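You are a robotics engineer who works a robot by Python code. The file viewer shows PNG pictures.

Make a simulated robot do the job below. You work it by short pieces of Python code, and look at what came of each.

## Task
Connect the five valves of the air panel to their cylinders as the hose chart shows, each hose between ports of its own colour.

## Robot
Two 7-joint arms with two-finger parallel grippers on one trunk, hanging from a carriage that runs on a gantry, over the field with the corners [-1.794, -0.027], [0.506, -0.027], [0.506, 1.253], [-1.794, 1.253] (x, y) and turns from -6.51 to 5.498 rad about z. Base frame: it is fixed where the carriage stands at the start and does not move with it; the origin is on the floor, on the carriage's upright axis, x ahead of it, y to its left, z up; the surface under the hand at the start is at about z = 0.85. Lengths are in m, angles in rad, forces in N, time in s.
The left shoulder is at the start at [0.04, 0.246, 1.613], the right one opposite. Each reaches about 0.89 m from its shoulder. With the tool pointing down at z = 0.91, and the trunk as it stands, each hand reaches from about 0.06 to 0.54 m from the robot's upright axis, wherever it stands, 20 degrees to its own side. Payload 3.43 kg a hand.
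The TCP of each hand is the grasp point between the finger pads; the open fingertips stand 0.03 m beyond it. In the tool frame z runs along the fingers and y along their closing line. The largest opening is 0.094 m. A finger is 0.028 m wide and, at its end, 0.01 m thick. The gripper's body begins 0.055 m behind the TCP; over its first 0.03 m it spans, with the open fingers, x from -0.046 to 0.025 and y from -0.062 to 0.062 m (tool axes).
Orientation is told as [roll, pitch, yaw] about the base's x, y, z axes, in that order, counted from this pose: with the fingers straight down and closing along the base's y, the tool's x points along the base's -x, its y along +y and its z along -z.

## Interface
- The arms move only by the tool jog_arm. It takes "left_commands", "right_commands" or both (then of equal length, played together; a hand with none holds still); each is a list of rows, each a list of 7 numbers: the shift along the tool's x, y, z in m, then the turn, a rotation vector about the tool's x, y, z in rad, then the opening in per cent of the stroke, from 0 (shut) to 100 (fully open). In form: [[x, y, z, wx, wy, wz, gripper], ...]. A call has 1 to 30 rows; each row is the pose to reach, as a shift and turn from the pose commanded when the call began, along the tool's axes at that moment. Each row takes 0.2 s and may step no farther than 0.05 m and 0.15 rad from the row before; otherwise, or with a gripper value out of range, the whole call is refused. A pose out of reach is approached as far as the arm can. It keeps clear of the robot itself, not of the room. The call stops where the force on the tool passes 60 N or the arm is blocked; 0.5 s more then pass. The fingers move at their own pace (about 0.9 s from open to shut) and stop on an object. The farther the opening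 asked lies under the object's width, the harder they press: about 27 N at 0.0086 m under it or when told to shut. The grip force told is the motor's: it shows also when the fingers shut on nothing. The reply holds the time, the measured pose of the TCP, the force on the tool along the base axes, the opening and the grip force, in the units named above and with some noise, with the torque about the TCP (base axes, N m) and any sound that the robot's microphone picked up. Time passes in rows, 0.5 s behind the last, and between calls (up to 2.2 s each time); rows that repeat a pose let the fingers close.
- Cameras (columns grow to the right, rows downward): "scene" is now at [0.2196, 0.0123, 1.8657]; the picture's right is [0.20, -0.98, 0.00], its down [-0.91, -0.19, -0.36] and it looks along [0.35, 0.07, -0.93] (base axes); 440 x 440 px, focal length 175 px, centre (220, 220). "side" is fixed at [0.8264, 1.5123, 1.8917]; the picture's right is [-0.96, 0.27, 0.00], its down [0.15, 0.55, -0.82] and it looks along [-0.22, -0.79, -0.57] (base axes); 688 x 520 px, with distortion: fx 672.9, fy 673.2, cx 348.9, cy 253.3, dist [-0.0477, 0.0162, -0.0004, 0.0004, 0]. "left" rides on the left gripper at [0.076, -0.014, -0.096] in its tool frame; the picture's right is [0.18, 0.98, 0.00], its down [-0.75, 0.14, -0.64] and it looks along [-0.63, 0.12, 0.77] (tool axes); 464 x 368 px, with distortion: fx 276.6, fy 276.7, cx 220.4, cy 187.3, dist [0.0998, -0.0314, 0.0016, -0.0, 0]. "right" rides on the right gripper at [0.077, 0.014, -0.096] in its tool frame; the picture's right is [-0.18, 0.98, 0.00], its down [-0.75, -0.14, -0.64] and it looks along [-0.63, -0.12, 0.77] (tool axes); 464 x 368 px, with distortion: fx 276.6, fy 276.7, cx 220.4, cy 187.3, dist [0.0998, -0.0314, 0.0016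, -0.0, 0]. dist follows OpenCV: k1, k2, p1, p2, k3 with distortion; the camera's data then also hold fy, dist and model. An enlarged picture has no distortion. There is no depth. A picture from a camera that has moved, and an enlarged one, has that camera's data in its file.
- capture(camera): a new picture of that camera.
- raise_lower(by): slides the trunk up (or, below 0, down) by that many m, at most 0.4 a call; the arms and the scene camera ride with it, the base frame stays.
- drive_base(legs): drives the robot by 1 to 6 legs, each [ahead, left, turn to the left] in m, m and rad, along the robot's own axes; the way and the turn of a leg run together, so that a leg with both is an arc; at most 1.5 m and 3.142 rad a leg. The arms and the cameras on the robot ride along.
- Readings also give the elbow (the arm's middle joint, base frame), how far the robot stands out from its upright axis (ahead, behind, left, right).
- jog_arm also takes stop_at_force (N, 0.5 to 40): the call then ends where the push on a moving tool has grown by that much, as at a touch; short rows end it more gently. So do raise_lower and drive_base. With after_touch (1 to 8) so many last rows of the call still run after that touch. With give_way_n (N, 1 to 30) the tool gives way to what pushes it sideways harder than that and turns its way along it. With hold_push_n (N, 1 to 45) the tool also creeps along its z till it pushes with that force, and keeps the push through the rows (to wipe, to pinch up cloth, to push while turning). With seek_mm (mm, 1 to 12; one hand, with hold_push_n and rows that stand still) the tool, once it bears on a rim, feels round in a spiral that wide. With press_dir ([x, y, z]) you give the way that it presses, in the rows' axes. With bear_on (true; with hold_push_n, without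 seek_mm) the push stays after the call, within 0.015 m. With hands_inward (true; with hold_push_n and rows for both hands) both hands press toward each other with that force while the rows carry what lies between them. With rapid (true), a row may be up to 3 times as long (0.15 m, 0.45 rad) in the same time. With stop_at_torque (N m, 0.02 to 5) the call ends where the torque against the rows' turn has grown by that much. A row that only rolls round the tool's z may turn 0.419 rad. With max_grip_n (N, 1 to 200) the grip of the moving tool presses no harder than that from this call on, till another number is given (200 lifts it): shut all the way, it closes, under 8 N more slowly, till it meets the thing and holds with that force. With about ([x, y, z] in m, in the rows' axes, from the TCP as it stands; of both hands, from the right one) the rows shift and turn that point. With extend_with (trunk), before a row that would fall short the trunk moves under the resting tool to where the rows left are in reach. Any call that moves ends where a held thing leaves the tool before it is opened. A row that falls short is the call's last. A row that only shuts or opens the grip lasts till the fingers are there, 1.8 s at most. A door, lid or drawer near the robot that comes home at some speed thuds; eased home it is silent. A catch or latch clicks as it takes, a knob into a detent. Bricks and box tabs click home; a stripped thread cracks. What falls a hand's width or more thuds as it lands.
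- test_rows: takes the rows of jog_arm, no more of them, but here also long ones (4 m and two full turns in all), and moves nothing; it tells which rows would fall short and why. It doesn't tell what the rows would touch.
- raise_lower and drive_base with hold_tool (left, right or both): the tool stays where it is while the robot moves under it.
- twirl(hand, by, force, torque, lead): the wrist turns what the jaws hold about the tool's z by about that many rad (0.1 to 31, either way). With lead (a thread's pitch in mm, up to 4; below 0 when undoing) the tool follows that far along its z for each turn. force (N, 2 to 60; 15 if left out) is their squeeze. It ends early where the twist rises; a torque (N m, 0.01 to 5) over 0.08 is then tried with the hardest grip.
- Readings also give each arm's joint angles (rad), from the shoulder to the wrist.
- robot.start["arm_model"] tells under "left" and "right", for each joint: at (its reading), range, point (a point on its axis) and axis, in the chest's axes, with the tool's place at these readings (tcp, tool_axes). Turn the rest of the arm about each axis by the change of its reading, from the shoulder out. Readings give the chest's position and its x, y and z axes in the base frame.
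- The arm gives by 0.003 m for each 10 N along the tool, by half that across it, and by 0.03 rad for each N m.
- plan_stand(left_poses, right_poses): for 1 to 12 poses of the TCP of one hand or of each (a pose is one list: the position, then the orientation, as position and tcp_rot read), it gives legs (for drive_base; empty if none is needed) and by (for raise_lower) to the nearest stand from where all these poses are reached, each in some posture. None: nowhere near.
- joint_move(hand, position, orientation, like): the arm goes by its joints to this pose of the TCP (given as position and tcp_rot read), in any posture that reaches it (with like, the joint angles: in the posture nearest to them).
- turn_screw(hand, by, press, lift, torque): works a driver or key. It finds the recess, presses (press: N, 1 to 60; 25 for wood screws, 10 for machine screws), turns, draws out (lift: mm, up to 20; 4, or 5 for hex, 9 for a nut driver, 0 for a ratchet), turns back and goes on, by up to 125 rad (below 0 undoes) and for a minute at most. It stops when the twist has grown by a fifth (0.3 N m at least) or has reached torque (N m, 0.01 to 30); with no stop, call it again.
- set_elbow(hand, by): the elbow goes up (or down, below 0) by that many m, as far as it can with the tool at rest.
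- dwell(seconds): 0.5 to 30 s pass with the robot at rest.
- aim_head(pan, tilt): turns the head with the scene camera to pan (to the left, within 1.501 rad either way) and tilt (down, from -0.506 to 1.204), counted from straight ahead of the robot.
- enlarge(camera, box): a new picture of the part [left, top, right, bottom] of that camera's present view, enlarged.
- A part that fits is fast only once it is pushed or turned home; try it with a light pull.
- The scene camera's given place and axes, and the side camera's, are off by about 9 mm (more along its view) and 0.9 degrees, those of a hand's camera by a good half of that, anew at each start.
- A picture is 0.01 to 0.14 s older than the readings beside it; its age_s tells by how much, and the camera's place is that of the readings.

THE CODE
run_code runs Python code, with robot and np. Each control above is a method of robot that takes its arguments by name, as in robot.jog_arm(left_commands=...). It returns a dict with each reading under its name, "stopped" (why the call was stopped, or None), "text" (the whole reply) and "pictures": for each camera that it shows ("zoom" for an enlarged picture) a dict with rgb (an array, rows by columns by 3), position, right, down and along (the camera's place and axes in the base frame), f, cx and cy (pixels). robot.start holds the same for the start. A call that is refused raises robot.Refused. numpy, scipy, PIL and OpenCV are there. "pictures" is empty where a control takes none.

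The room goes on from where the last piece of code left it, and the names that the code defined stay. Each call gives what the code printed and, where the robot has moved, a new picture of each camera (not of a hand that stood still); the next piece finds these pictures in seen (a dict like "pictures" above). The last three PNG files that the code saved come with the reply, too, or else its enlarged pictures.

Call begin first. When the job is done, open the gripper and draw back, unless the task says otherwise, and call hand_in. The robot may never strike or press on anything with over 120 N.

Request:
begin()

```text
The code runs in /workdir/runs/start0.
time_s: 0.0
left_position: [0.579, 0.2016, 1.135]
left_tcp_rot: [0.001, 0.001, 0.0]
left_contact_force: [0.0, 0.2, -0.4]
left_torque: [0.0, -0.01, -0.01]
left_grip_width: 0.094
left_grasp_force: 0.1
left_joint angles: [0.457, -0.037, -0.08, 1.201, 0.028, -1.66, 0.061]
left_elbow: [0.2173, 0.2292, 1.323]
right_position: [0.4807, -0.2156, 1.1329]
right_tcp_rot: [0.001, 0.0, 0.002]
right_contact_force: [0.1, 0.1, -0.4]
right_torque: [0.01, 0.0, 0.05]
right_grip_width: 0.094
right_grasp_force: 0.0
right_joint angles: [0.148, -0.003, -0.087, 1.62, 0.047, -1.768, 0.04]
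right_elbow: [0.1216, -0.2437, 1.2822]
trunk travel left (down, up): [-0.766, 0.015]
robot x, y, heading: [-0.003, -0.0004, -0.002]
stands out: [0.625, 0.094, 0.306, 0.304]
chest position: [0.0002, 0.001, 1.6127]
chest axes: [[1.0, 0.0, 0.0], [0.0, 1.0, 0.0], [0.0, 0.0, 1.0]]
head pan, tilt: [0.204, 1.201]
at 0 s; pictures: scene, right, left, side
```

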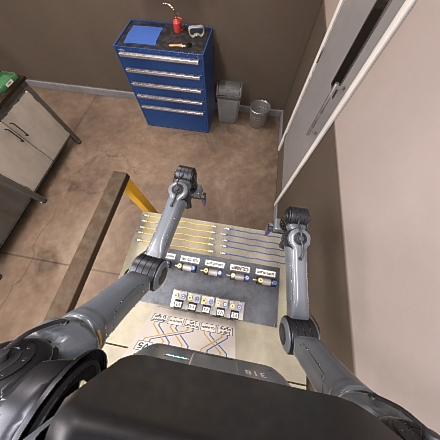

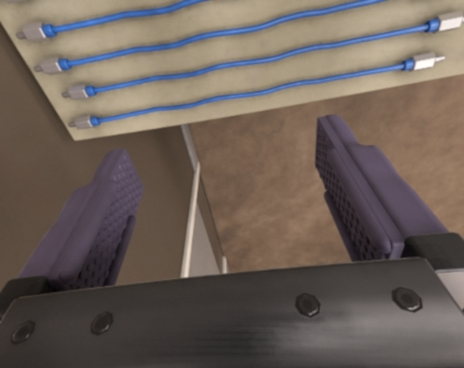

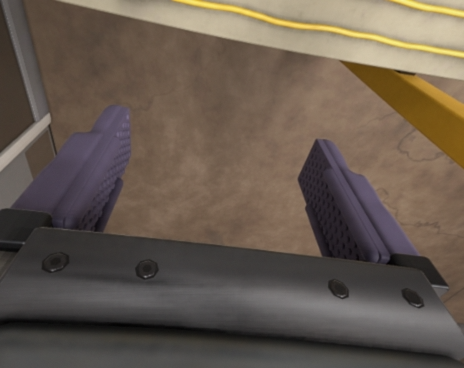

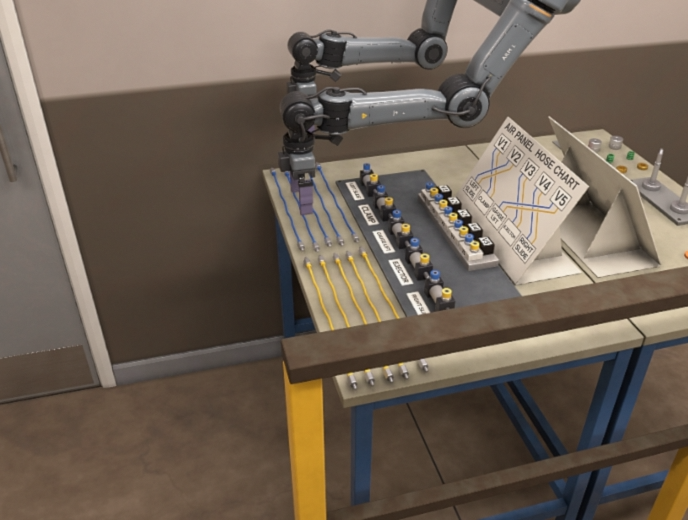

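```python
from PIL import Image
import json
print(robot.start.keys())
print(robot.start['arm_model'])
for k,v in robot.start['pictures'].items():
    print(k,{a:b for a,b in v.items() if a!='rgb'})
r=robot.enlarge(camera='side',box=[450,105,600,290]); Image.fromarray(r['pictures']['zoom']['rgb']).save('a.png')
r=robot.enlarge(camera='side',box=[330,150,510,330]); Image.fromarray(r['pictures']['zoom']['rgb']).save('b.png')
r=robot.enlarge(camera='scene',box=[125,205,295,375]); Image.fromarray(r['pictures']['zoom']['rgb']).save('c.png')
```

```text
dict_keys(['stopped', 'text', 'time_s', 'left_position', 'left_tcp_rot', 'left_contact_force', 'left_torque', 'left_grip_width', 'left_grasp_force', 'left_joint angles', 'left_elbow', 'right_position', 'right_tcp_rot', 'right_contact_force', 'right_torque', 'right_grip_width', 'right_grasp_force', 'right_joint angles', 'right_elbow', 'trunk travel left (down, up)', 'robot x, y, heading', 'stands out', 'chest position', 'chest axes', 'head pan, tilt', 'pictures', 'arm_model'])
{'left': {'at': [0.4578, -0.03683, -0.08046, 1.20079, 0.0281, -1.65998, 0.06056], 'range': [[-1.15192, 2.96706], [-0.40143, 2.56563], [-2.56563, 2.56563], [0.03491, 2.51327], [-1.46608, 1.46608], [-2.00713, 2.00713], [-3.00197, 3.00197]], 'point': [[0.04, 0.1732, 0.0], [0.04, 0.2462, 0.0], [0.0849, 0.2424, -0.0911], [0.2175, 0.2312, -0.2898], [0.5011, 0.206, -0.2958], [0.5788, 0.2013, -0.2888], [0.5788, 0.2013, -0.3438]], 'axis': [[0.0, -1.0, 0.0], [0.897, 0.0, 0.4419], [-0.4416, 0.0369, 0.8964], [-0.0884, -0.9961, -0.0025], [-0.0888, 0.0053, 0.996], [-0.0605, -0.9982, 0.0], [0.0, 0.0, 1.0]], 'slides': [False, False, False, False, False, False, False], 'tcp': [0.5788, 0.2013, -0.4788], 'tool_axes': [[-1.0, 0.0, 0.0], [0.0, 1.0, 0.0], [0.0, 0.0, -1.0]]}, 'right':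 {'at': [0.14853, -0.00349, -0.08709, 1.61932, 0.04782, -1.76784, 0.03979], 'range': [[-1.15192, 2.96706], [-0.40143, 2.56563], [-2.56563, 2.56563], [0.03491, 2.51327], [-1.46608, 1.46608], [-2.00713, 2.00713], [-3.00197, 3.00197]], 'point': [[0.04, -0.1732, 0.0], [0.04, -0.2462, 0.0], [0.055, -0.2458, -0.1005], [0.121, -0.2423, -0.3304], [0.4036, -0.2175, -0.3058], [0.4802, -0.2144, -0.2905], [0.4802, -0.2144, -0.3455]], 'axis': [[0.0, -1.0, 0.0], [-0.989, 0.0, -0.1481], [0.1481, 0.0036, -0.989], [0.0866, -0.9962, 0.0094], [0.1956, 0.0078, -0.9807], [0.0397, -0.9992, 0.0], [0.0, 0.0, -1.0]], 'slides': [False, False, False, False, False, False, False], 'tcp': [0.4802, -0.2144, -0.4805], 'tool_axes': [[-1.0, 0.0001, 0.0], [0.0001, 1.0, 0.0], [0.0, 0.0, -1.0]]}}
scene {'position': array([0.2196, 0.0123, 1.8657]), 'right': array([ 0.2026, -0.9793,  0.    ]), 'down': array([-0.9127, -0.1888, -0.3624]), 'along': array([ 0.3548,  0.0734, -0.932 ]), 'f': 175.1, 'cx': 220.0, 'cy': 220.0, 'age_s': 0.031}
right {'position': array([ 0.4033, -0.2015,  1.2292]), 'right': array([ 1.837e-01,  9.830e-01, -2.000e-04]), 'down': array([ 0.7551, -0.1409,  0.6403]), 'along': array([ 0.6294, -0.1179, -0.7681]), 'f': 276.6, 'cx': 220.4, 'cy': 187.3, 'fy': 276.7, 'dist': array([ 0.0998, -0.0314,  0.0016, -0.    ,  0.    ]), 'model': 'radial', 'age_s': 0.032}
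left {'position': array([0.5028, 0.187 , 1.2296]), 'right': array([-0.185 ,  0.9827,  0.0013]), 'down': array([0.7534, 0.1409, 0.6423]), 'along': array([ 0.631 ,  0.1198, -0.7664]), 'f': 276.6, 'cx': 220.4, 'cy': 187.3, 'fy': 276.7, 'dist': array([ 0.0998, -0.0314,  0.0016, -0.    ,  0.    ]), 'model': 'radial', 'age_s': 0.029}
side {'position': array([0.8264, 1.5123, 1.8917]), 'right': array([-0.963 ,  0.2695,  0.    ]), 'down': array([ 0.1536,  0.5488, -0.8217]), 'along': array([-0.2214, -0.7913, -0.5699]), 'f': 672.9, 'cx': 348.9, 'cy': 253.3, 'fy': 673.2, 'dist': array([-0.0477,  0.0162, -0.0004,  0.0004,  0.    ]), 'model': 'radial', 'age_s': 0.037}
at 0 s; pictures: a.png, b.png, c.png
```

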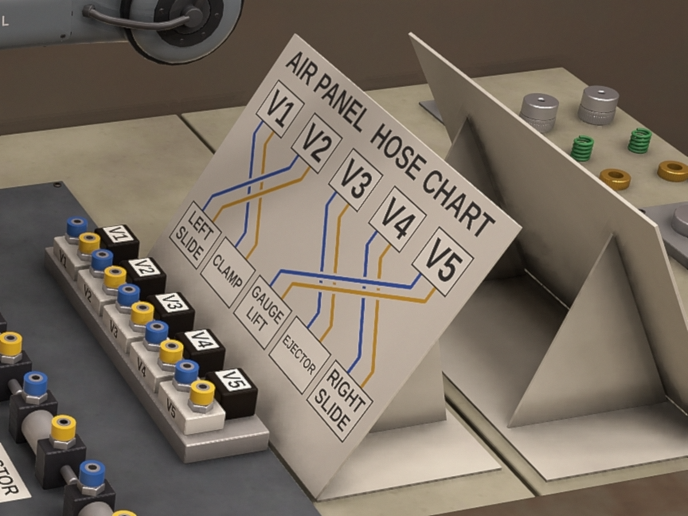

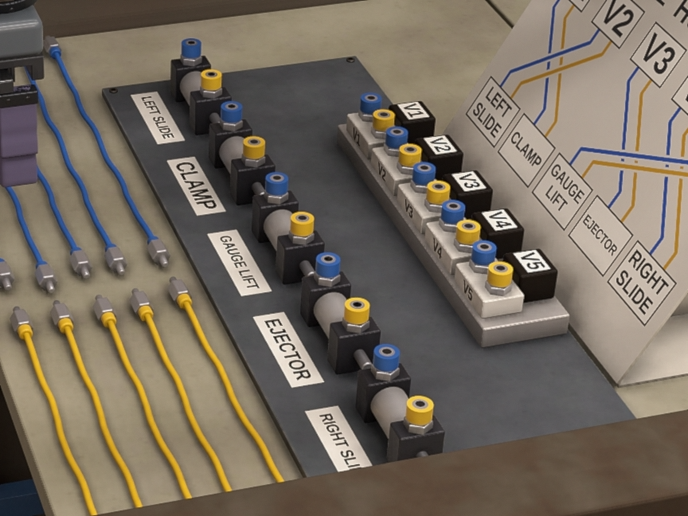

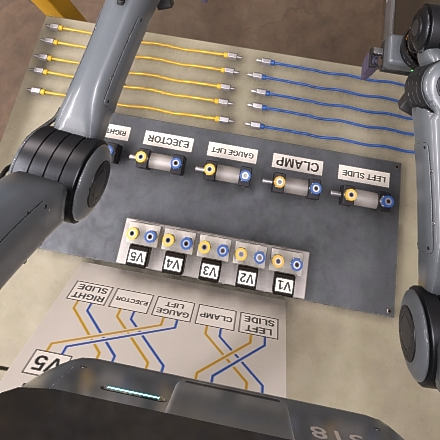

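```python
import cv2
from scipy.spatial.transform import Rotation as Rot
np.set_printoptions(precision=4,suppress=True,linewidth=150)
def camK(p):
    K=np.array([[p['f'],0,p['cx']],[0,p.get('fy',p['f']),p['cy']],[0,0,1.]])
    d=np.array(p.get('dist',np.zeros(5)),float)
    return K,d
def camR(p):
    R=np.stack([p['right'],p['down'],p['along']],1)
    u,s,vt=np.linalg.svd(R); return u@vt
def ray(p,uv):
    K,d=camK(p)
    n=cv2.undistortPoints(np.array([[uv]],float),K,d)[0,0]
    v=camR(p)@np.array([n[0],n[1],1.]); return np.array(p['position']),v/np.linalg.norm(v)
def onz(p,uv,z):
    o,v=ray(p,uv); return o+v*(z-o[2])/v[2]
def proj(p,X):
    K,d=camK(p); X=np.atleast_2d(X)
    Xc=(X-p['position'])@camR(p)
    return cv2.projectPoints(Xc,np.zeros(3),np.zeros(3),K,d)[0][:,0]
def tri(rays):
    A=np.zeros((3,3));b=np.zeros(3)
    for o,v in rays:
        M=np.eye(3)-np.outer(v,v);A+=M;b+=M@o
    X=np.linalg.solve(A,b)
    return X,[np.linalg.norm(np.cross(X-o,v)) for o,v in rays]
def zoom(cam,box,fn=None):
    p=robot.enlarge(camera=cam,box=box)['pictures']['zoom']
    if fn: Image.fromarray(p['rgb']).save(fn)
    return p
za=zoom('side',[460,130,570,280],'a.png')
zb=zoom('side',[330,150,510,330])
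zc=zoom('scene',[125,205,295,375])
zd=zoom('scene',[140,310,240,360],'b.png')
print({a:b for a,b in zb.items() if a!='rgb'},zb['rgb'].shape)
print({a:b for a,b in zc.items() if a!='rgb'},zc['rgb'].shape)
for n,a,b in [('V1b',(371,101),(297,262)),('V5y',(499,269),(134,232)),('LSb',(191,46),(388,202)),('EJy',(356,307),(141,156)),('corner',(107,89),(395,167)),('corner2',(351,59),(389,311)),('blue plug',(157,250),(255,125)),('yel plug',(179,289),(224,119))]:
    print(n,tri([ray(zb,a),ray(zc,b)]))
```

```text
{'position': array([0.8264, 1.5123, 1.8917]), 'right': array([-0.963 ,  0.2695,  0.    ]), 'down': array([ 0.1536,  0.5488, -0.8217]), 'along': array([-0.2214, -0.7913, -0.5699]), 'f': 1922.7, 'cx': 140.1, 'cy': 296.0, 'age_s': 0.037} (516, 688, 3)
{'position': array([0.2196, 0.0123, 1.8657]), 'right': array([ 0.2026, -0.9793,  0.    ]), 'down': array([-0.9127, -0.1888, -0.3624]), 'along': array([ 0.3548,  0.0734, -0.932 ]), 'f': 453.2, 'cx': 245.9, 'cy': 38.8, 'age_s': 0.031} (440, 440, 3)
V1b (array([ 0.147 , -0.0911,  0.9369]), [np.float64(0.013569468804481117), np.float64(0.013569468804481066)])
V5y (array([0.1389, 0.2184, 0.9279]), [np.float64(0.008573387977630714), np.float64(0.008573387977630782)])
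LSb (array([ 0.2883, -0.2449,  0.9445]), [np.float64(0.009848029933382341), np.float64(0.00984802993338241)])
EJy (array([0.281 , 0.2431, 0.9306]), [np.float64(0.004565135070747699), np.float64(0.00456513507074781)])
corner (array([ 0.3693, -0.2707,  0.8899]), [np.float64(0.00461755709911099), np.float64(0.004617557099110969)])
corner2 (array([ 0.095 , -0.2803,  0.8825]), [np.float64(0.015172653407642572), np.float64(0.015172653407642553)])
blue plug (array([0.399 , 0.0313, 0.8773]), [np.float64(0.003796982834636454), np.float64(0.0037969828346363127)])
yel plug (array([0.3979, 0.1004, 0.8774]), [np.float64(0.004066577227853074), np.float64(0.004066577227853181)])
at 0 s; pictures: a.png, b.png
```

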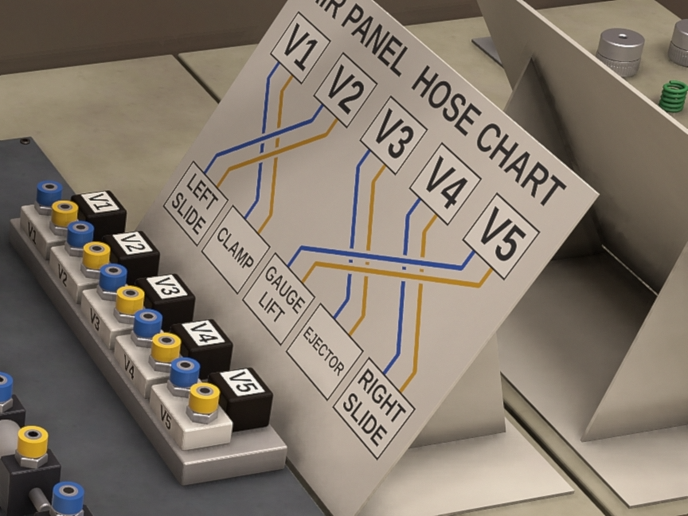

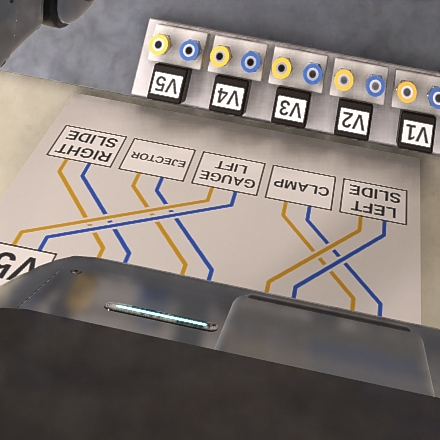

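```python
import time
R0=np.diag([-1.,1,-1])
S={'r':robot.start}
def upd(r):
    S['r']=r
    if r.get('stopped'): print('STOPPED:',r['stopped'])
    return r
def rpy2R(a): return Rot.from_euler('xyz',a).as_matrix()@R0
def R2rpy(R): return Rot.from_matrix(R@R0).as_euler('xyz')
def pose(h,r=None):
    r=r or S['r']
    return np.array(r[h+'_position']),rpy2R(r[h+'_tcp_rot'])
G={'left':100,'right':100}
def mkrows(h,p,R,n,g=None):
    p0,Ra=pose(h)
    d=Ra.T@(np.array(p)-p0); w=Rot.from_matrix(Ra.T@R).as_rotvec()
    g=G[h] if g is None else g
    return [[*(d*(i+1)/n),*(w*(i+1)/n),g] for i in range(n)]
def nsteps(h,p,R,v,w):
    p0,Ra=pose(h)
    return max(1,int(np.ceil(np.linalg.norm(np.array(p)-p0)/v)),int(np.ceil(Rot.from_matrix(Ra.T@R).magnitude()/w)))
def move(left=None,right=None,v=0.03,w=0.1,**kw):
    T={h:t for h,t in (('left',left),('right',right)) if t is not None}
    n=max(nsteps(h,t[0],t[1],v,w) for h,t in T.items())
    assert n<=30,n
    a={h+'_commands':[[float(x) for x in row] for row in mkrows(h,t[0],t[1],n)] for h,t in T.items()}
    r=upd(robot.jog_arm(**a,**kw))
    for h,t in T.items():
        p,R=pose(h); e=np.linalg.norm(p-t[0]); er=Rot.from_matrix(R.T@t[1]).magnitude()
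        if e>0.004 or er>0.03: print('  off',h,p-t[0],er)
    return r
def st():
    r=S['r']
    for h in ('left','right'):
        print(h,'p',r[h+'_position'],'rpy',r[h+'_tcp_rot'],'F',r[h+'_contact_force'],'w',r[h+'_grip_width'],'gf',r[h+'_grasp_force'],'q',r[h+'_joint angles'])
    print('base',r['robot x, y, heading'],'chest',r['chest position'],'t',r['time_s'])
r=move(left=([0.38,0.25,1.10],R0),right=([0.38,-0.13,1.10],R0))
print(r['text'])
```

```text
time_s: 1.9
left_position: [0.3804, 0.2482, 1.0996]
left_tcp_rot: [0.001, -0.001, 0.0]
left_contact_force: [0.4, 0.0, -0.5]
left_torque: [0.01, 0.03, 0.01]
left_grip_width: 0.094
left_grasp_force: 0.0
left_joint angles: [-0.159, 0.0, 0.007, 1.859, 0.009, -1.698, -0.016]
left_elbow: [0.0187, 0.2454, 1.2739]
right_position: [0.3798, -0.1308, 1.0996]
right_tcp_rot: [-0.001, -0.002, 0.0]
right_contact_force: [-0.1, 0.4, 0.6]
right_torque: [-0.02, -0.01, -0.04]
right_grip_width: 0.094
right_grasp_force: 0.1
right_joint angles: [-0.087, 0.051, -0.365, 1.803, 0.108, -1.703, 0.262]
right_elbow: [0.0402, -0.2521, 1.2752]
left joints allow a turn about the tool's z of: [2.793, -3.84]
right joints allow a turn about the tool's z of: [3.491, -3.142]
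trunk travel left (down, up): [-0.766, 0.015]
robot x, y, heading: [-0.003, -0.0004, -0.002]
stands out: [0.427, 0.094, 0.311, 0.315]
chest position: [0.0004, 0.0009, 1.6127]
chest axes: [[1.0, -0.0001, 0.0003], [0.0001, 1.0, -0.0001], [-0.0003, 0.0001, 1.0]]
head pan, tilt: [0.204, 1.201]
at 2 s; pictures: scene, right, left, side
```

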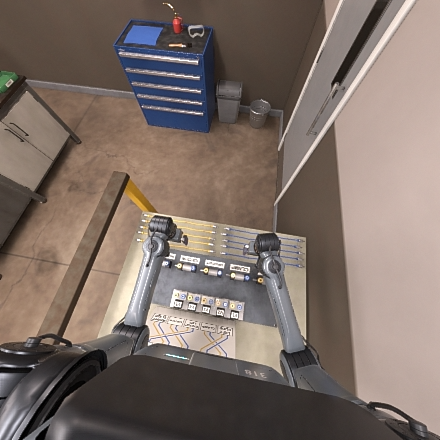

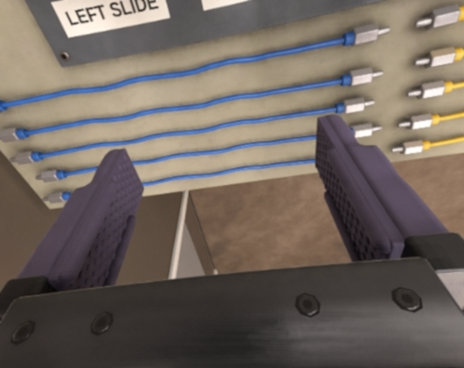

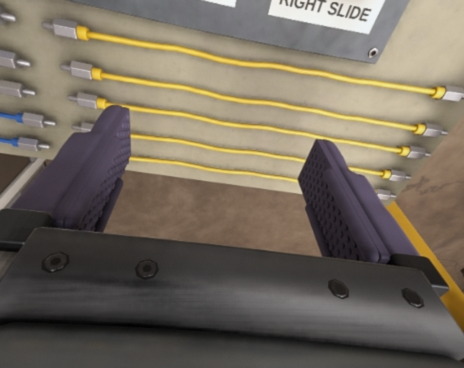

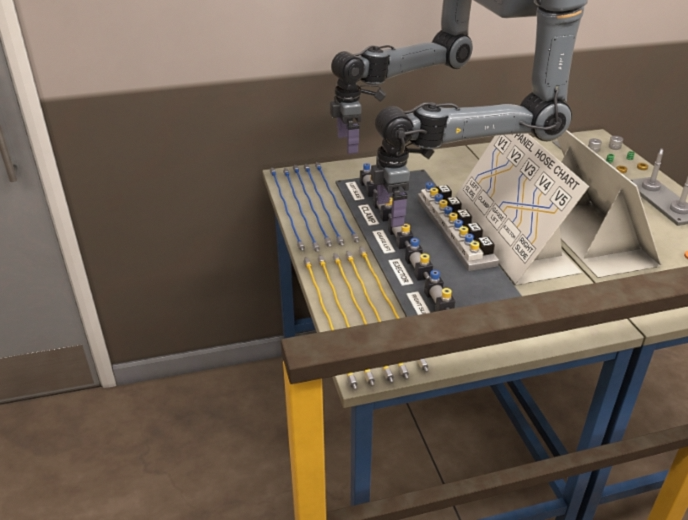

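```python
z1=zoom('right',[330,0,464,110],'a.png')
z2=zoom('side',[310,40,440,240],'b.png')
z3=zoom('side',[260,150,440,400],'c.png')
```

```text
at 2 s; pictures: a.png, b.png, c.png
```

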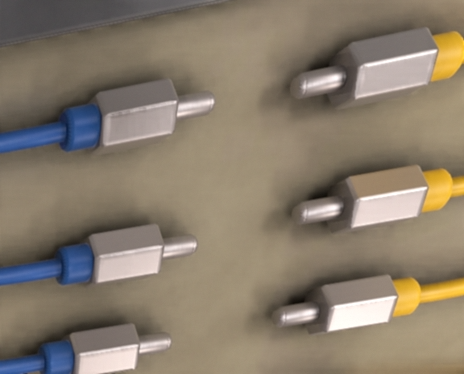

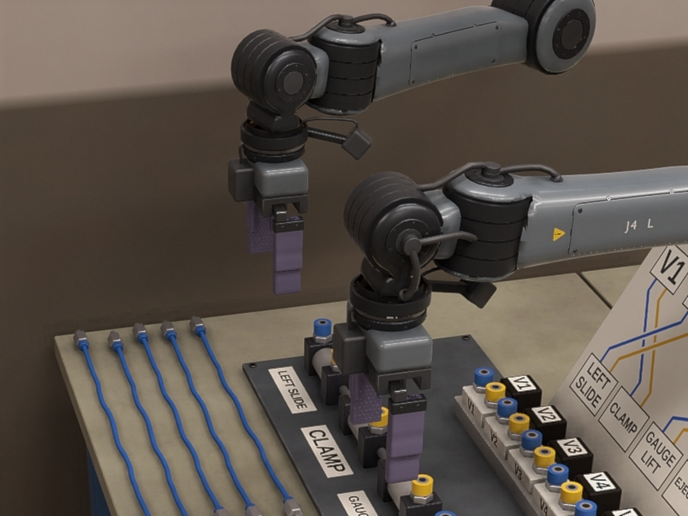

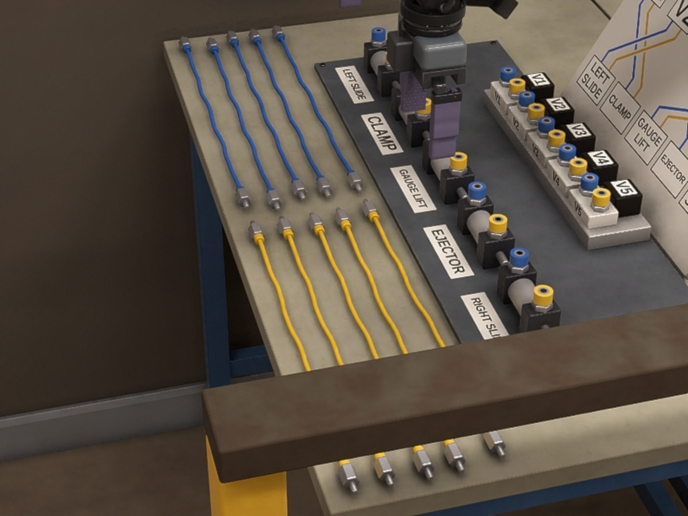

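```python
import pickle
AM=robot.start['arm_model']
def fk(h,q,full=False):
    m=AM[h]; T=np.eye(4); pts=[]; axs=[]
    for i in range(7):
        a=np.array(m['axis'][i]); a=a/np.linalg.norm(a); p=np.array(m['point'][i])
        pts.append(T[:3,:3]@p+T[:3,3]); axs.append(T[:3,:3]@a)
        Ri=Rot.from_rotvec(a*(q[i]-m['at'][i])).as_matrix()
        Ti=np.eye(4);Ti[:3,:3]=Ri;Ti[:3,3]=p-Ri@p
        T=T@Ti
    P=T[:3,:3]@np.array(m['tcp'])+T[:3,3]; R=T[:3,:3]@np.array(m['tool_axes']).T
    return (P,R,np.array(pts),np.array(axs)) if full else (P,R)
for h in ('left','right'):
    P,R=fk(h,S['r'][h+'_joint angles']); print(P+S['r']['chest position'],S['r'][h+'_position'])
VIEWS=[]
def snap(h,tag,fn=None):
    r=robot.capture(camera=h); p=r['pictures'][h]
    v=dict(h=h,tag=tag,p=p,r={k:x for k,x in r.items() if k!='pictures'})
    VIEWS.append(v)
    if fn: Image.fromarray(p['rgb']).save(fn)
    return v
v=snap('left','h0'); print(v['r']); v=snap('right','h0')
move(left=([0.27,0.29,1.12],R0),right=([0.27,-0.12,1.12],R0))
snap('left','c0');snap('right','c0');st()
```

```text
[0.3802 0.2504 1.0988] [0.3804, 0.2482, 1.0996]
[ 0.3809 -0.1291  1.0994] [0.3798, -0.1308, 1.0996]
{'stopped': None, 'text': 'taken', 'taken': ''}
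  off right [0.0003 0.0042 0.0012] 0.002236067902964183
left p [0.2683, 0.2906, 1.1199] rpy [0.001, -0.001, 0.0] F [0.1, 0.0, 0.6] w 0.094 gf 0.0 q [-0.476, -0.096, 0.178, 2.175, -0.007, -1.686, -0.195]
right p [0.2703, -0.1158, 1.1212] rpy [0.001, -0.002, 0.0] F [0.6, 0.2, 0.7] w 0.094 gf 0.1 q [-0.316, 0.227, -0.541, 2.11, 0.141, -1.723, 0.443]
base [-0.0029, -0.0004, -0.002] chest [0.0005, 0.0011, 1.6127] t 3.2
at 3 s; pictures: scene, right, left, side
```

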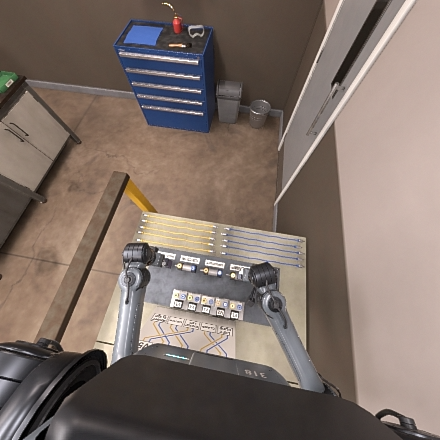

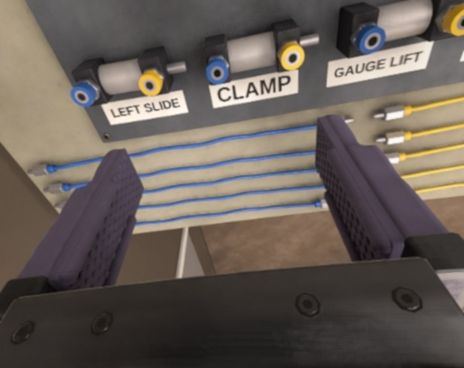

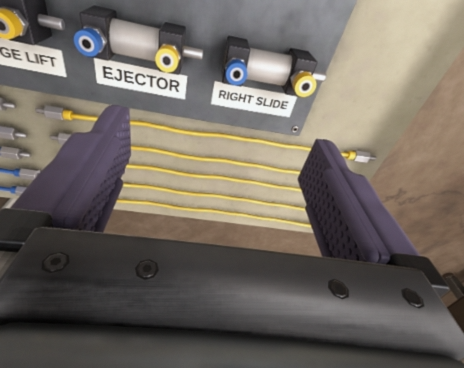

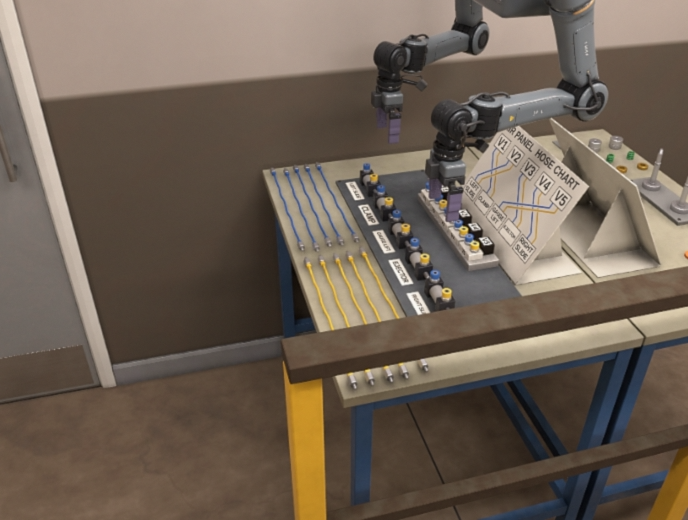

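```python
def snap(h,tag,fn=None):
    p=robot.capture(camera=h)['pictures'][h]
    v=dict(h=h,tag=tag,p=p,r={k:x for k,x in S['r'].items() if k!='pictures'})
    VIEWS.append(v)
    if fn: Image.fromarray(p['rgb']).save(fn)
    return v
for v in VIEWS[2:]: v['r']={k:x for k,x in S['r'].items() if k!='pictures'}
for i in range(4):
    p=robot.capture(camera='right')['pictures']['right']; print(p['position'],p['along'])
for i in range(3):
    r=upd(robot.dwell(seconds=0.5)); print(r['right_position'],r['right_tcp_rot'],r['right_joint angles'])
    p=robot.capture(camera='right')['pictures']['right']; print(p['position'],p['along'])
side=robot.start['pictures']['side']; scene=robot.start['pictures']['scene']
print('rail end',tri([ray(side,(283,339)),ray(scene,(128,173))]),tri([ray(side,(287,364)),ray(scene,(113,171))]))
print('table corner',tri([ray(side,(263,170)),ray(scene,(307,237))]),tri([ray(side,(343,401)),ray(scene,(144,211))]))
print('chart bottom',onz(side,(519,284),0.85),onz(zc,(287,304),0.85),onz(zc,(47,265),0.85))
print('wall',onz(scene,(274,208),0.),onz(scene,(281,140),0.),onz(side,(115,384),0),onz(side,(280,355),0))
for X in (-0.03,-0.05,-0.07,-0.09):
    for uv in [(508,117),(589,186)]:
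        o,v=ray(side,uv); print(uv,o+v*(X-o[0])/v[0])
zs=zoom('scene',[100,200,330,430],'a.png')
```

```text
[ 0.1924 -0.1034  1.2179] [ 0.6329 -0.1201 -0.7649]
[ 0.1924 -0.1034  1.2179] [ 0.6329 -0.1201 -0.7649]
[ 0.1924 -0.1034  1.2179] [ 0.6329 -0.1201 -0.7649]
[ 0.1924 -0.1034  1.2179] [ 0.6329 -0.1201 -0.7649]
[0.27, -0.1158, 1.1209] [0.001, 0.0, 0.002] [-0.316, 0.225, -0.539, 2.108, 0.141, -1.724, 0.44]
[ 0.1931 -0.1039  1.2173] [ 0.6312 -0.1167 -0.7668]
[0.2701, -0.1158, 1.121] [0.001, 0.0, 0.002] [-0.316, 0.223, -0.539, 2.108, 0.141, -1.724, 0.44]
[ 0.1933 -0.1039  1.2173] [ 0.6313 -0.1166 -0.7667]
[0.2701, -0.1157, 1.121] [0.001, 0.0, 0.002] [-0.316, 0.223, -0.539, 2.108, 0.141, -1.724, 0.44]
[ 0.1933 -0.1039  1.2173] [ 0.6314 -0.1166 -0.7667]
rail end (array([0.6917, 0.6141, 1.0778]), [np.float64(0.00605433765594355), np.float64(0.006054337655943636)]) (array([0.6913, 0.6909, 1.0854]), [np.float64(0.014135203629014442), np.float64(0.01413520362901449)])
table corner (array([ 0.5813, -0.419 ,  0.8866]), [np.float64(0.009808555094854928), np.float64(0.009808555094855289)]) (array([0.5735, 0.5777, 0.8471]), [np.float64(0.004048154195372609), np.float64(0.004048154195372414)])
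chart bottom [0.0402 0.3156 0.85  ] [ 0.0768 -0.0995  0.85  ] [0.0466 0.3855 0.85  ]
wall [ 1.2065 -0.4312  0.    ] [ 2.2702 -0.4294  0.    ] [ 1.2045 -0.5026  0.    ] [ 0.5556 -0.4928  0.    ]
(508, 117) [-0.03    0.0195  1.1748]
(589, 186) [-0.03    0.41    1.1752]
(508, 117) [-0.05   -0.0154  1.158 ]
(589, 186) [-0.05    0.3842  1.1585]
(508, 117) [-0.07   -0.0503  1.1413]
(589, 186) [-0.07    0.3585  1.1417]
(508, 117) [-0.09   -0.0851  1.1245]
(589, 186) [-0.09    0.3327  1.125 ]
at 5 s; pictures: scene, side, a.png
```

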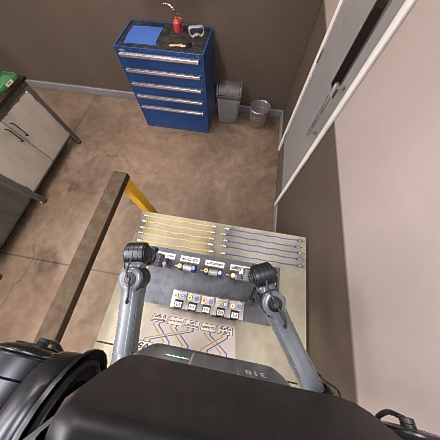

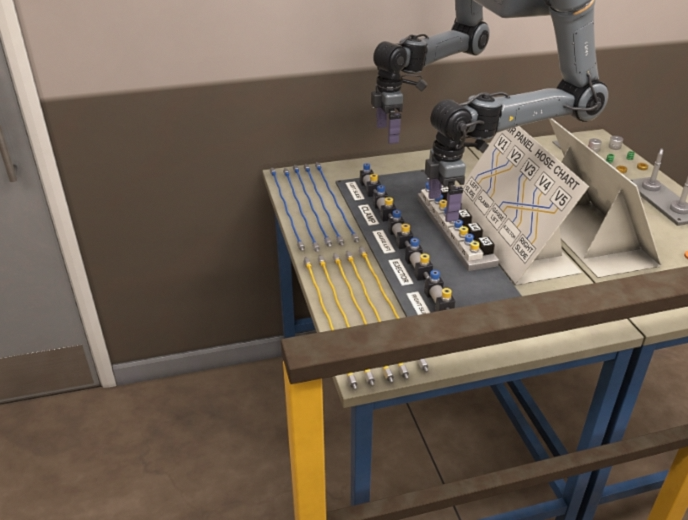

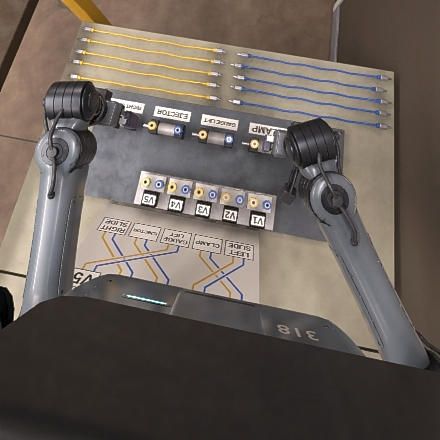

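```python
upd(robot.drive_base(legs=[[-0.13,0.06,0]])); st()
upd(robot.dwell(seconds=0.5))
snap('left','v0');snap('right','v0');st()
```

```text
left p [0.136, 0.3501, 1.1202] rpy [0.001, 0.001, 0.0] F [-0.6, -0.1, -0.1] w 0.094 gf 0.1 q [-0.476, -0.093, 0.175, 2.173, -0.007, -1.688, -0.188]
right p [0.1386, -0.0575, 1.1216] rpy [0.001, 0.0, 0.002] F [-0.8, -0.1, -0.3] w 0.094 gf 0.1 q [-0.316, 0.223, -0.538, 2.108, 0.141, -1.724, 0.438]
base [-0.1327, 0.0632, 0.005] chest [-0.1311, 0.0603, 1.6145] t 6.3
left p [0.1355, 0.3502, 1.1202] rpy [0.001, 0.001, 0.0] F [-0.8, 0.7, 0.7] w 0.094 gf 0.0 q [-0.478, -0.093, 0.175, 2.173, -0.007, -1.688, -0.188]
right p [0.1381, -0.0574, 1.1216] rpy [0.001, 0.0, 0.002] F [0.0, -0.4, 0.8] w 0.094 gf 0.1 q [-0.316, 0.223, -0.538, 2.108, 0.141, -1.724, 0.438]
base [-0.1332, 0.0634, 0.005] chest [-0.1316, 0.0604, 1.6145] t 6.8
at 7 s; pictures: scene, right, left, side
```

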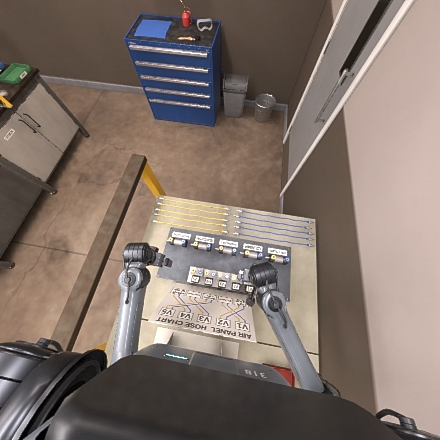

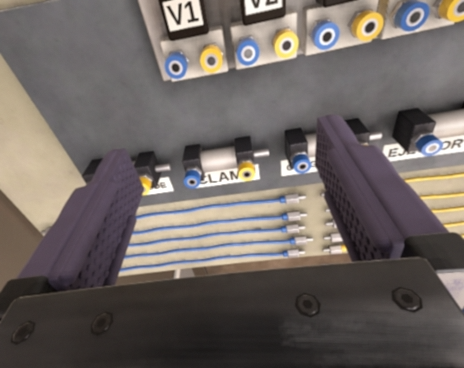

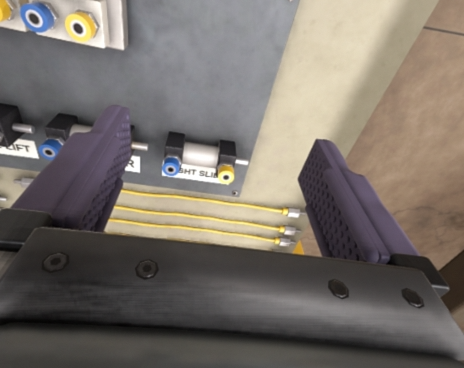

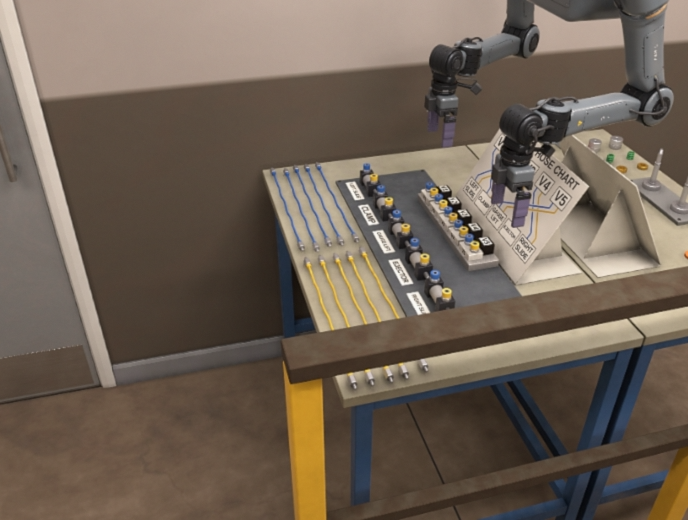

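```python
def Ry(yaw,tilt=0.):
    # tool down with yaw; tilt>0 swings the fingers away from the camera side
    return Rot.from_euler('z',yaw).as_matrix()@Rot.from_euler('y',-tilt).as_matrix()@R0
def look(tag,left=None,right=None):
    move(left=left,right=right); upd(robot.dwell(seconds=0.6))
    if left is not None: snap('left',tag)
    if right is not None: snap('right',tag)
def sheet(vs,fn,cols=3):
    ims=[v['p']['rgb'] if isinstance(v,dict) and 'p' in v else v for v in vs]
    H=max(i.shape[0] for i in ims);W=max(i.shape[1] for i in ims)
    rows=(len(ims)+cols-1)//cols
    A=np.zeros((rows*H,cols*W,3),np.uint8)
    for k,i in enumerate(ims): A[k//cols*H:k//cols*H+i.shape[0],k%cols*W:k%cols*W+i.shape[1]]=i
    Image.fromarray(A).save(fn)
n0=len(VIEWS)
look('s1',left=([0.14,0.17,1.10],Ry(0,-0.15)),right=([0.15,-0.15,1.08],Ry(0,-0.15)))
look('s2',left=([0.20,0.30,1.08],Ry(-1.2,0)),right=([0.20,-0.2,1.08],Ry(1.2,0)))
look('s3',left=([0.24,0.20,1.06],Ry(-1.7,0)),right=([0.24,-0.1,1.06],Ry(1.7,0)))
sheet(VIEWS[n0:],'a.png',2); st()
```

```text
left p [0.2393, 0.2011, 1.062] rpy [-0.004, 0.007, -1.699] F [-0.1, 0.2, -0.5] w 0.094 gf 0.1 q [-0.099, 0.0, -0.166, 1.696, -0.607, -1.607, -0.927]
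right p [0.2408, -0.0988, 1.0596] rpy [0.002, 0.003, 1.694] F [-1.5, 0.1, 0.1] w 0.094 gf 0.1 q [-0.122, 0.007, -0.14, 1.714, -0.492, -1.599, -1.061]
base [-0.1332, 0.0634, 0.005] chest [-0.1316, 0.0604, 1.6145] t 16.0
at 16 s; pictures: scene, right, left, side, a.png
```

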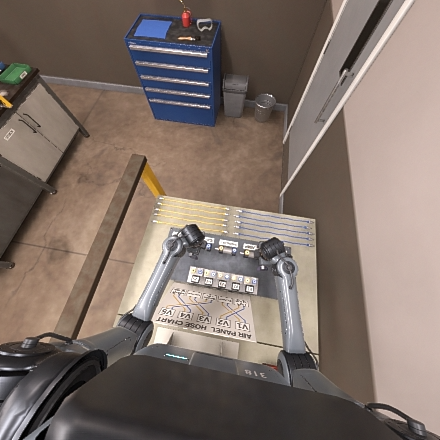

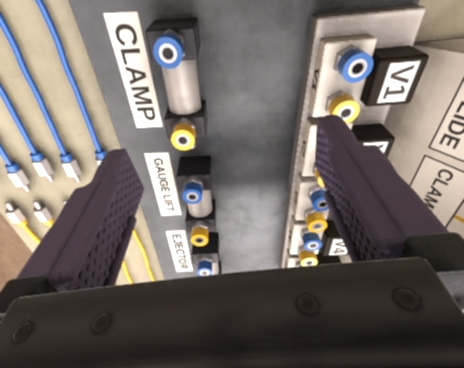

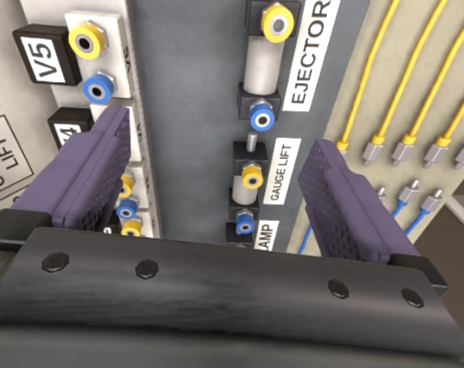

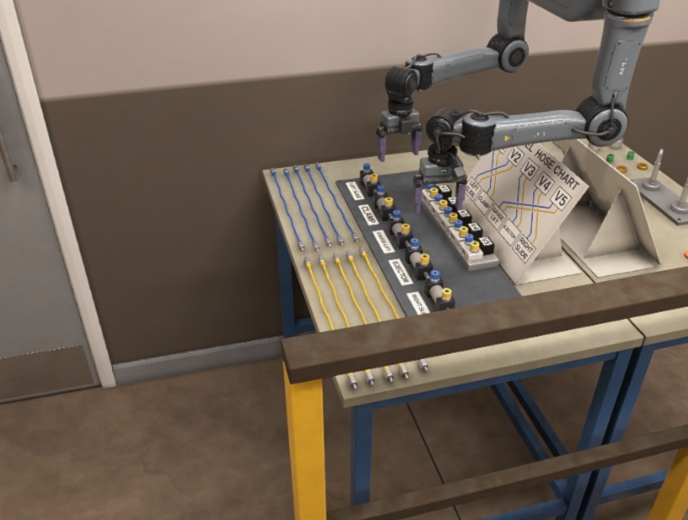

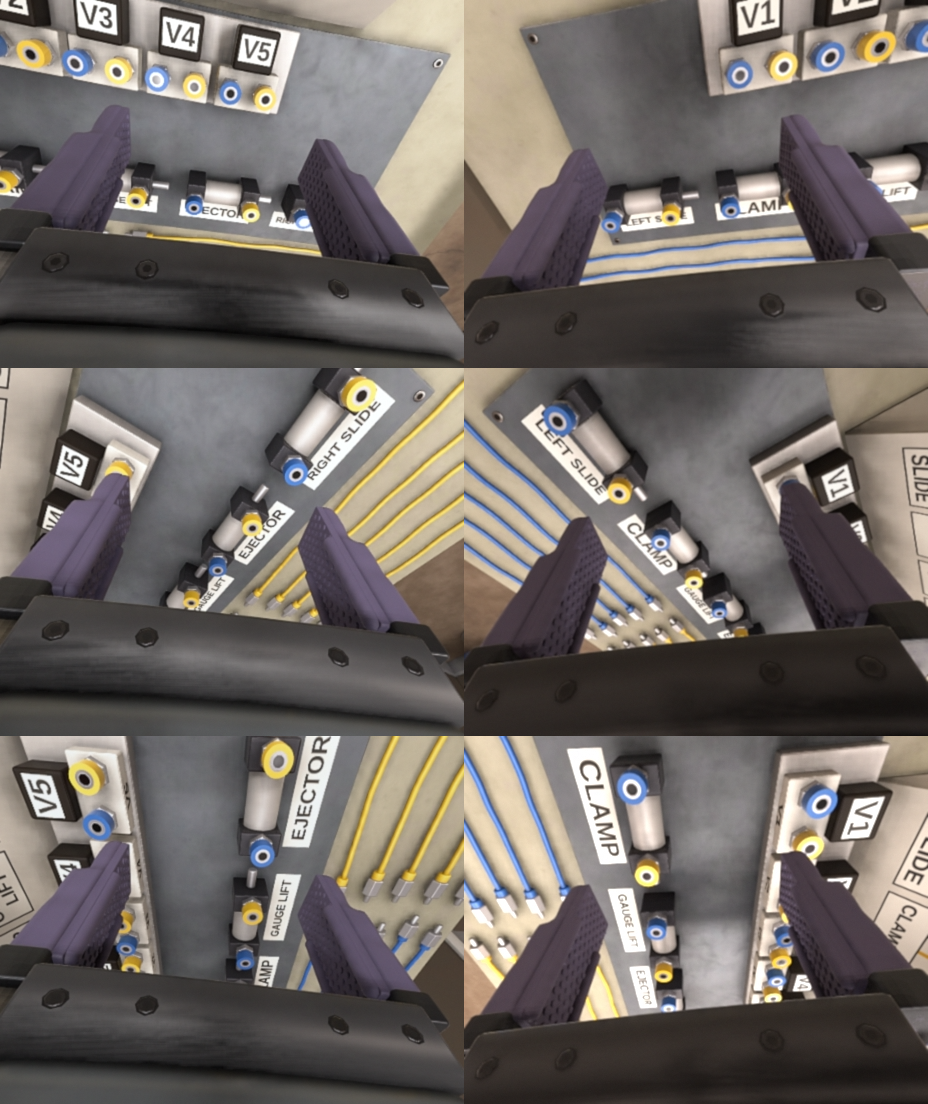

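```python
n0=len(VIEWS)
look('s4',left=([0.27,0.32,1.07],Ry(0,0)),right=([0.27,-0.15,1.07],Ry(0,0)))
look('s5',left=([0.24,0.30,1.07],Ry(1.5,0)),right=([0.24,-0.16,1.07],Ry(-1.5,0)))
look('s6',left=([0.20,0.14,1.08],Ry(1.6,0)),right=([0.33,-0.26,1.10],Ry(-1.5,0)))
look('s7',left=([0.30,0.40,1.10],Ry(1.6,0)),right=([0.20,0.03,1.08],Ry(-1.5,0)))
sheet(VIEWS[n0:],'a.png',2); st()
```

```text
off left [-0.0008 -0.0015 -0.004 ] 0.005476311646537089
left p [0.301, 0.4009, 1.1021] rpy [0.004, 0.0, 1.597] F [-0.5, -0.2, 0.2] w 0.094 gf 0.0 q [0.061, 0.11, 0.009, 1.623, 0.74, -1.73, 0.848]
right p [0.203, 0.0316, 1.0784] rpy [-0.001, -0.001, -1.499] F [-0.2, -0.5, 0.0] w 0.094 gf 0.1 q [0.063, 0.063, -0.906, 1.635, 0.995, -1.674, 1.412]
base [-0.1332, 0.0634, 0.005] chest [-0.131, 0.06, 1.6135] t 30.3
at 30 s; pictures: scene, right, left, side, a.png
```

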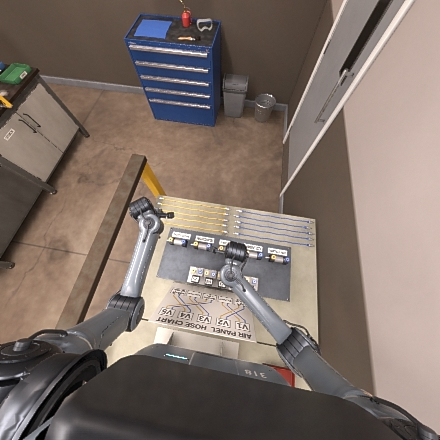

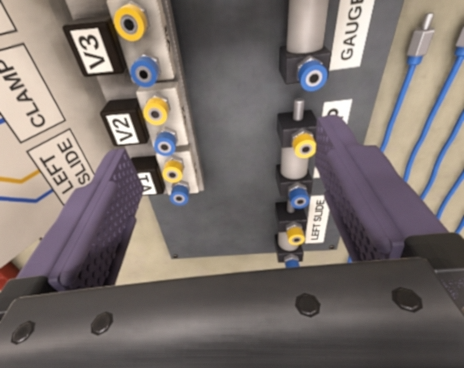

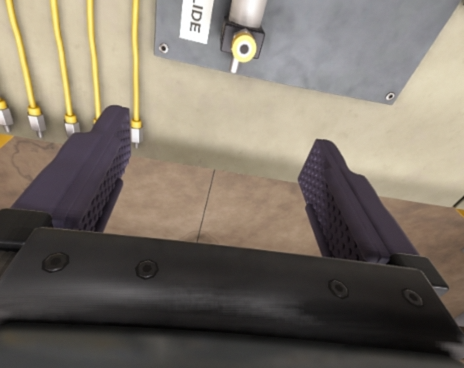

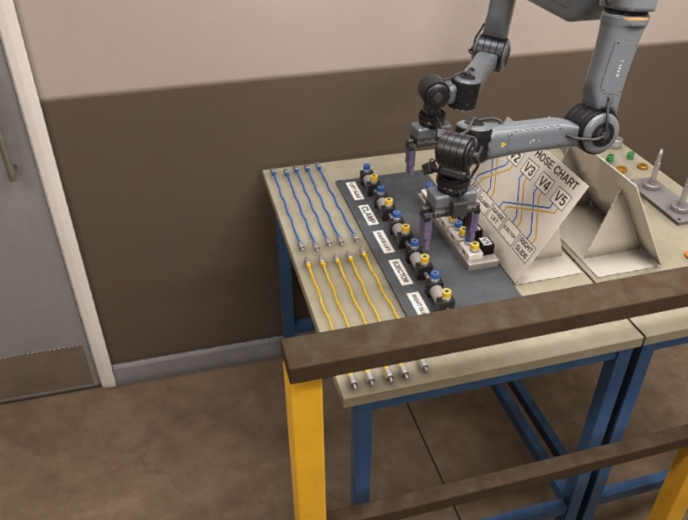

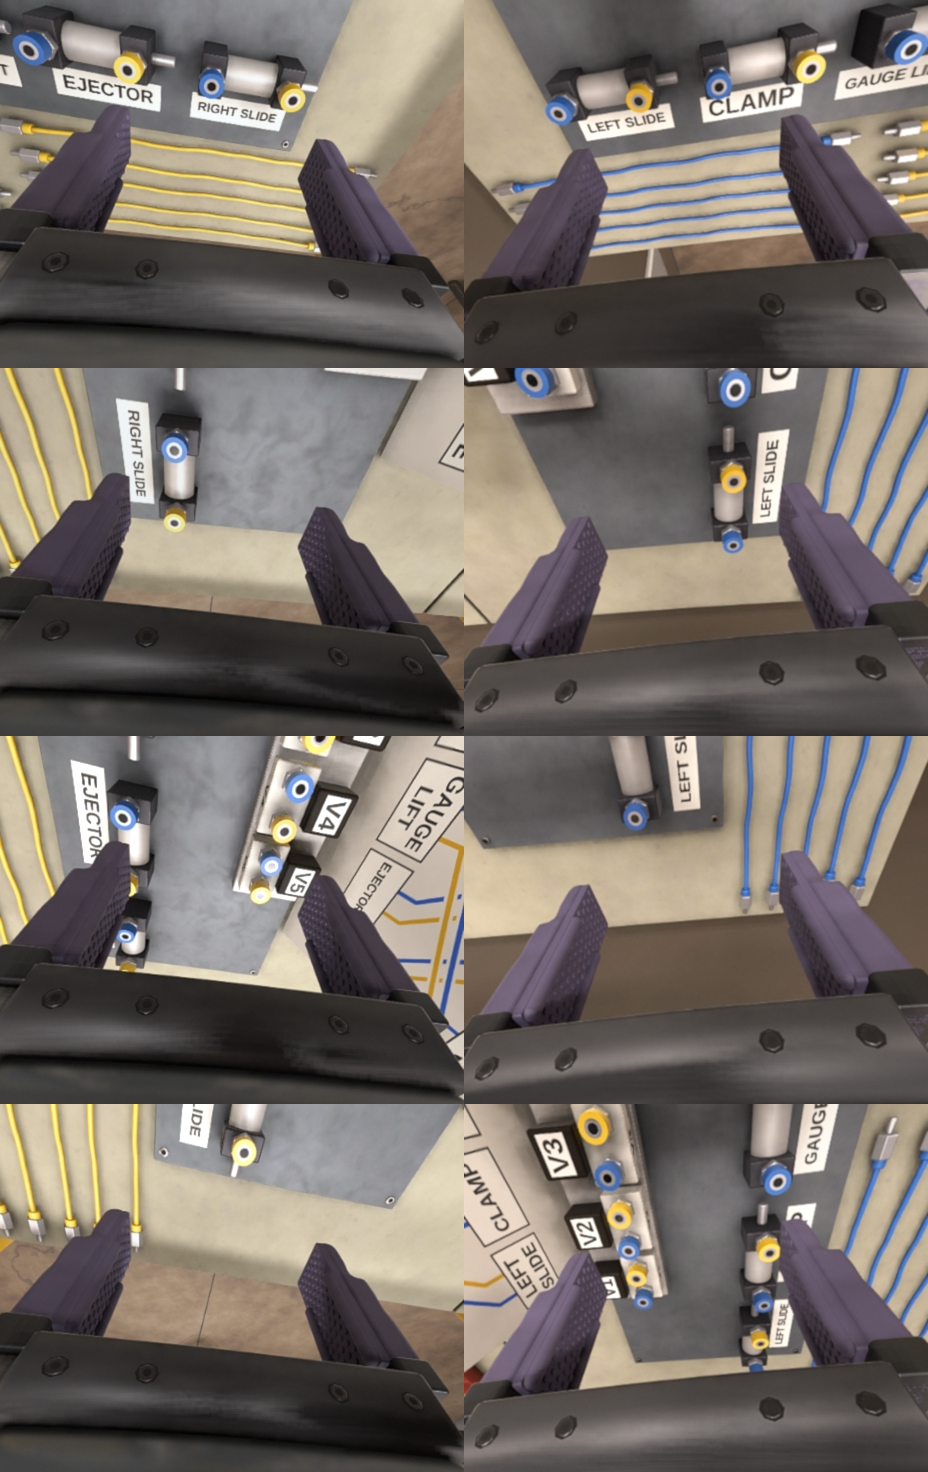

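```python
def V(h,tag): return [v for v in VIEWS if v['h']==h and v['tag']==tag][-1]
print('V1b',tri([ray(V('right','v0')['p'],(176,67)),ray(V('right','s3')['p'],(357,67)),ray(V('right','s7')['p'],(179,197))]))
print('V3y',tri([ray(V('right','v0')['p'],(369,27)),ray(V('right','s7')['p'],(129,23))]))
print('V5y',tri([ray(V('left','v0')['p'],(80,29)),ray(V('left','s3')['p'],(86,42)),ray(V('left','s1')['p'],(265,99))]))
print('LSb',tri([ray(V('right','c0')['p'],(82,96)),ray(V('right','s2')['p'],(94,52)),ray(V('right','s6')['p'],(171,82))]))
print('LSy',tri([ray(V('right','c0')['p'],(150,84)),ray(V('right','s2')['p'],(155,125))]))
print('RSy',tri([ray(V('left','c0')['p'],(305,88)),ray(V('left','s7')['p'],(244,48)),ray(V('left','s2')['p'],(361,28))]))
# nominal mount
for h in ('left','right'):
    L=[]
    for v in VIEWS[2:]:
        if v['h']!=h: continue
        p,R=pose(h,v['r']); L.append(np.r_[R.T@(v['p']['position']-p),Rot.from_matrix(R.T@camR(v['p'])).as_rotvec()])
    print(h,np.mean(L,0),np.std(L,0))
```

```text
V1b (array([ 0.1382, -0.1023,  0.9321]), [np.float64(0.0004856605064626286), np.float64(0.0010189155495487774), np.float64(0.0014140816341144274)])
V3y (array([0.1397, 0.0742, 0.9314]), [np.float64(0.000699341944346468), np.float64(0.0006993419443464437)])
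V5y (array([0.1384, 0.2187, 0.9242]), [np.float64(0.0024838428573487298), np.float64(0.00112431297990471), np.float64(0.0016973759920322481)])
LSb (array([ 0.282 , -0.269 ,  0.9289]), [np.float64(0.001003190153809498), np.float64(0.002396313563508022), np.float64(0.003182529327965041)])
LSy (array([ 0.2811, -0.1935,  0.9308]), [np.float64(0.0003855986503076034), np.float64(0.00038559865030773184)])
RSy (array([0.2813, 0.384 , 0.9238]), [np.float64(0.0016369531819878027), np.float64(0.001274476976702217), np.float64(0.0017279864990620245)])
left [ 0.0765 -0.0144 -0.0958 -0.5802 -0.482   1.3259] [0.001  0.0008 0.0009 0.0012 0.0022 0.0016]
right [ 0.0766  0.0139 -0.0958 -0.5058 -0.6096  1.6763] [0.0008 0.0011 0.0008 0.0013 0.0018 0.0012]
at 30 s; pictures: none, as the robot has not moved
```

```python
from scipy.optimize import least_squares
from scipy import ndimage as ndi
PORT={}
for i in range(5):
    PORT[f'V{i+1}b']=np.array([0.1385,-0.1023+0.0725*i,0.929]); PORT[f'V{i+1}y']=np.array([0.1385,-0.0713+0.0725*i,0.929])
for i,n in enumerate(['LS','CL','GL','EJ','RS']):
    PORT[n+'b']=np.array([0.2815,-0.269+0.1445*i,0.928]); PORT[n+'y']=np.array([0.2815,-0.194+0.1445*i,0.928])
def rect(p,C,half=0.016,res=0.0002):
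    n=int(round(half/res)); g=np.arange(-n,n+1)*res
    X,Y=np.meshgrid(g,g); W=np.stack([C[0]+X.ravel(),C[1]+Y.ravel(),np.full(X.size,C[2])],1)
    uv=proj(p,W).reshape(X.shape+(2,)).astype(np.float32)
    return cv2.remap(p['rgb'],uv[...,0],uv[...,1],cv2.INTER_CUBIC),g
def inview(p,C,m=12):
    Xc=(C-p['position'])@camR(p)
    if Xc[2]<0.03 or abs(Xc[0]/Xc[2])>1.0 or abs(Xc[1]/Xc[2])>0.8: return False
    u,v=proj(p,C)[0]; H,W=p['rgb'].shape[:2]
    return m<u<W-m and m<v<H-m
ims=[]
for v in VIEWS[2:10]:
    for k,C in PORT.items():
        if inview(v['p'],C) and proj(v['p'],C)[0][1]<230: ims.append(rect(v['p'],C)[0])
print(len(ims)); sheet(ims[:64],'a.png',8)
```

```text
70
at 30 s; pictures: a.png
```

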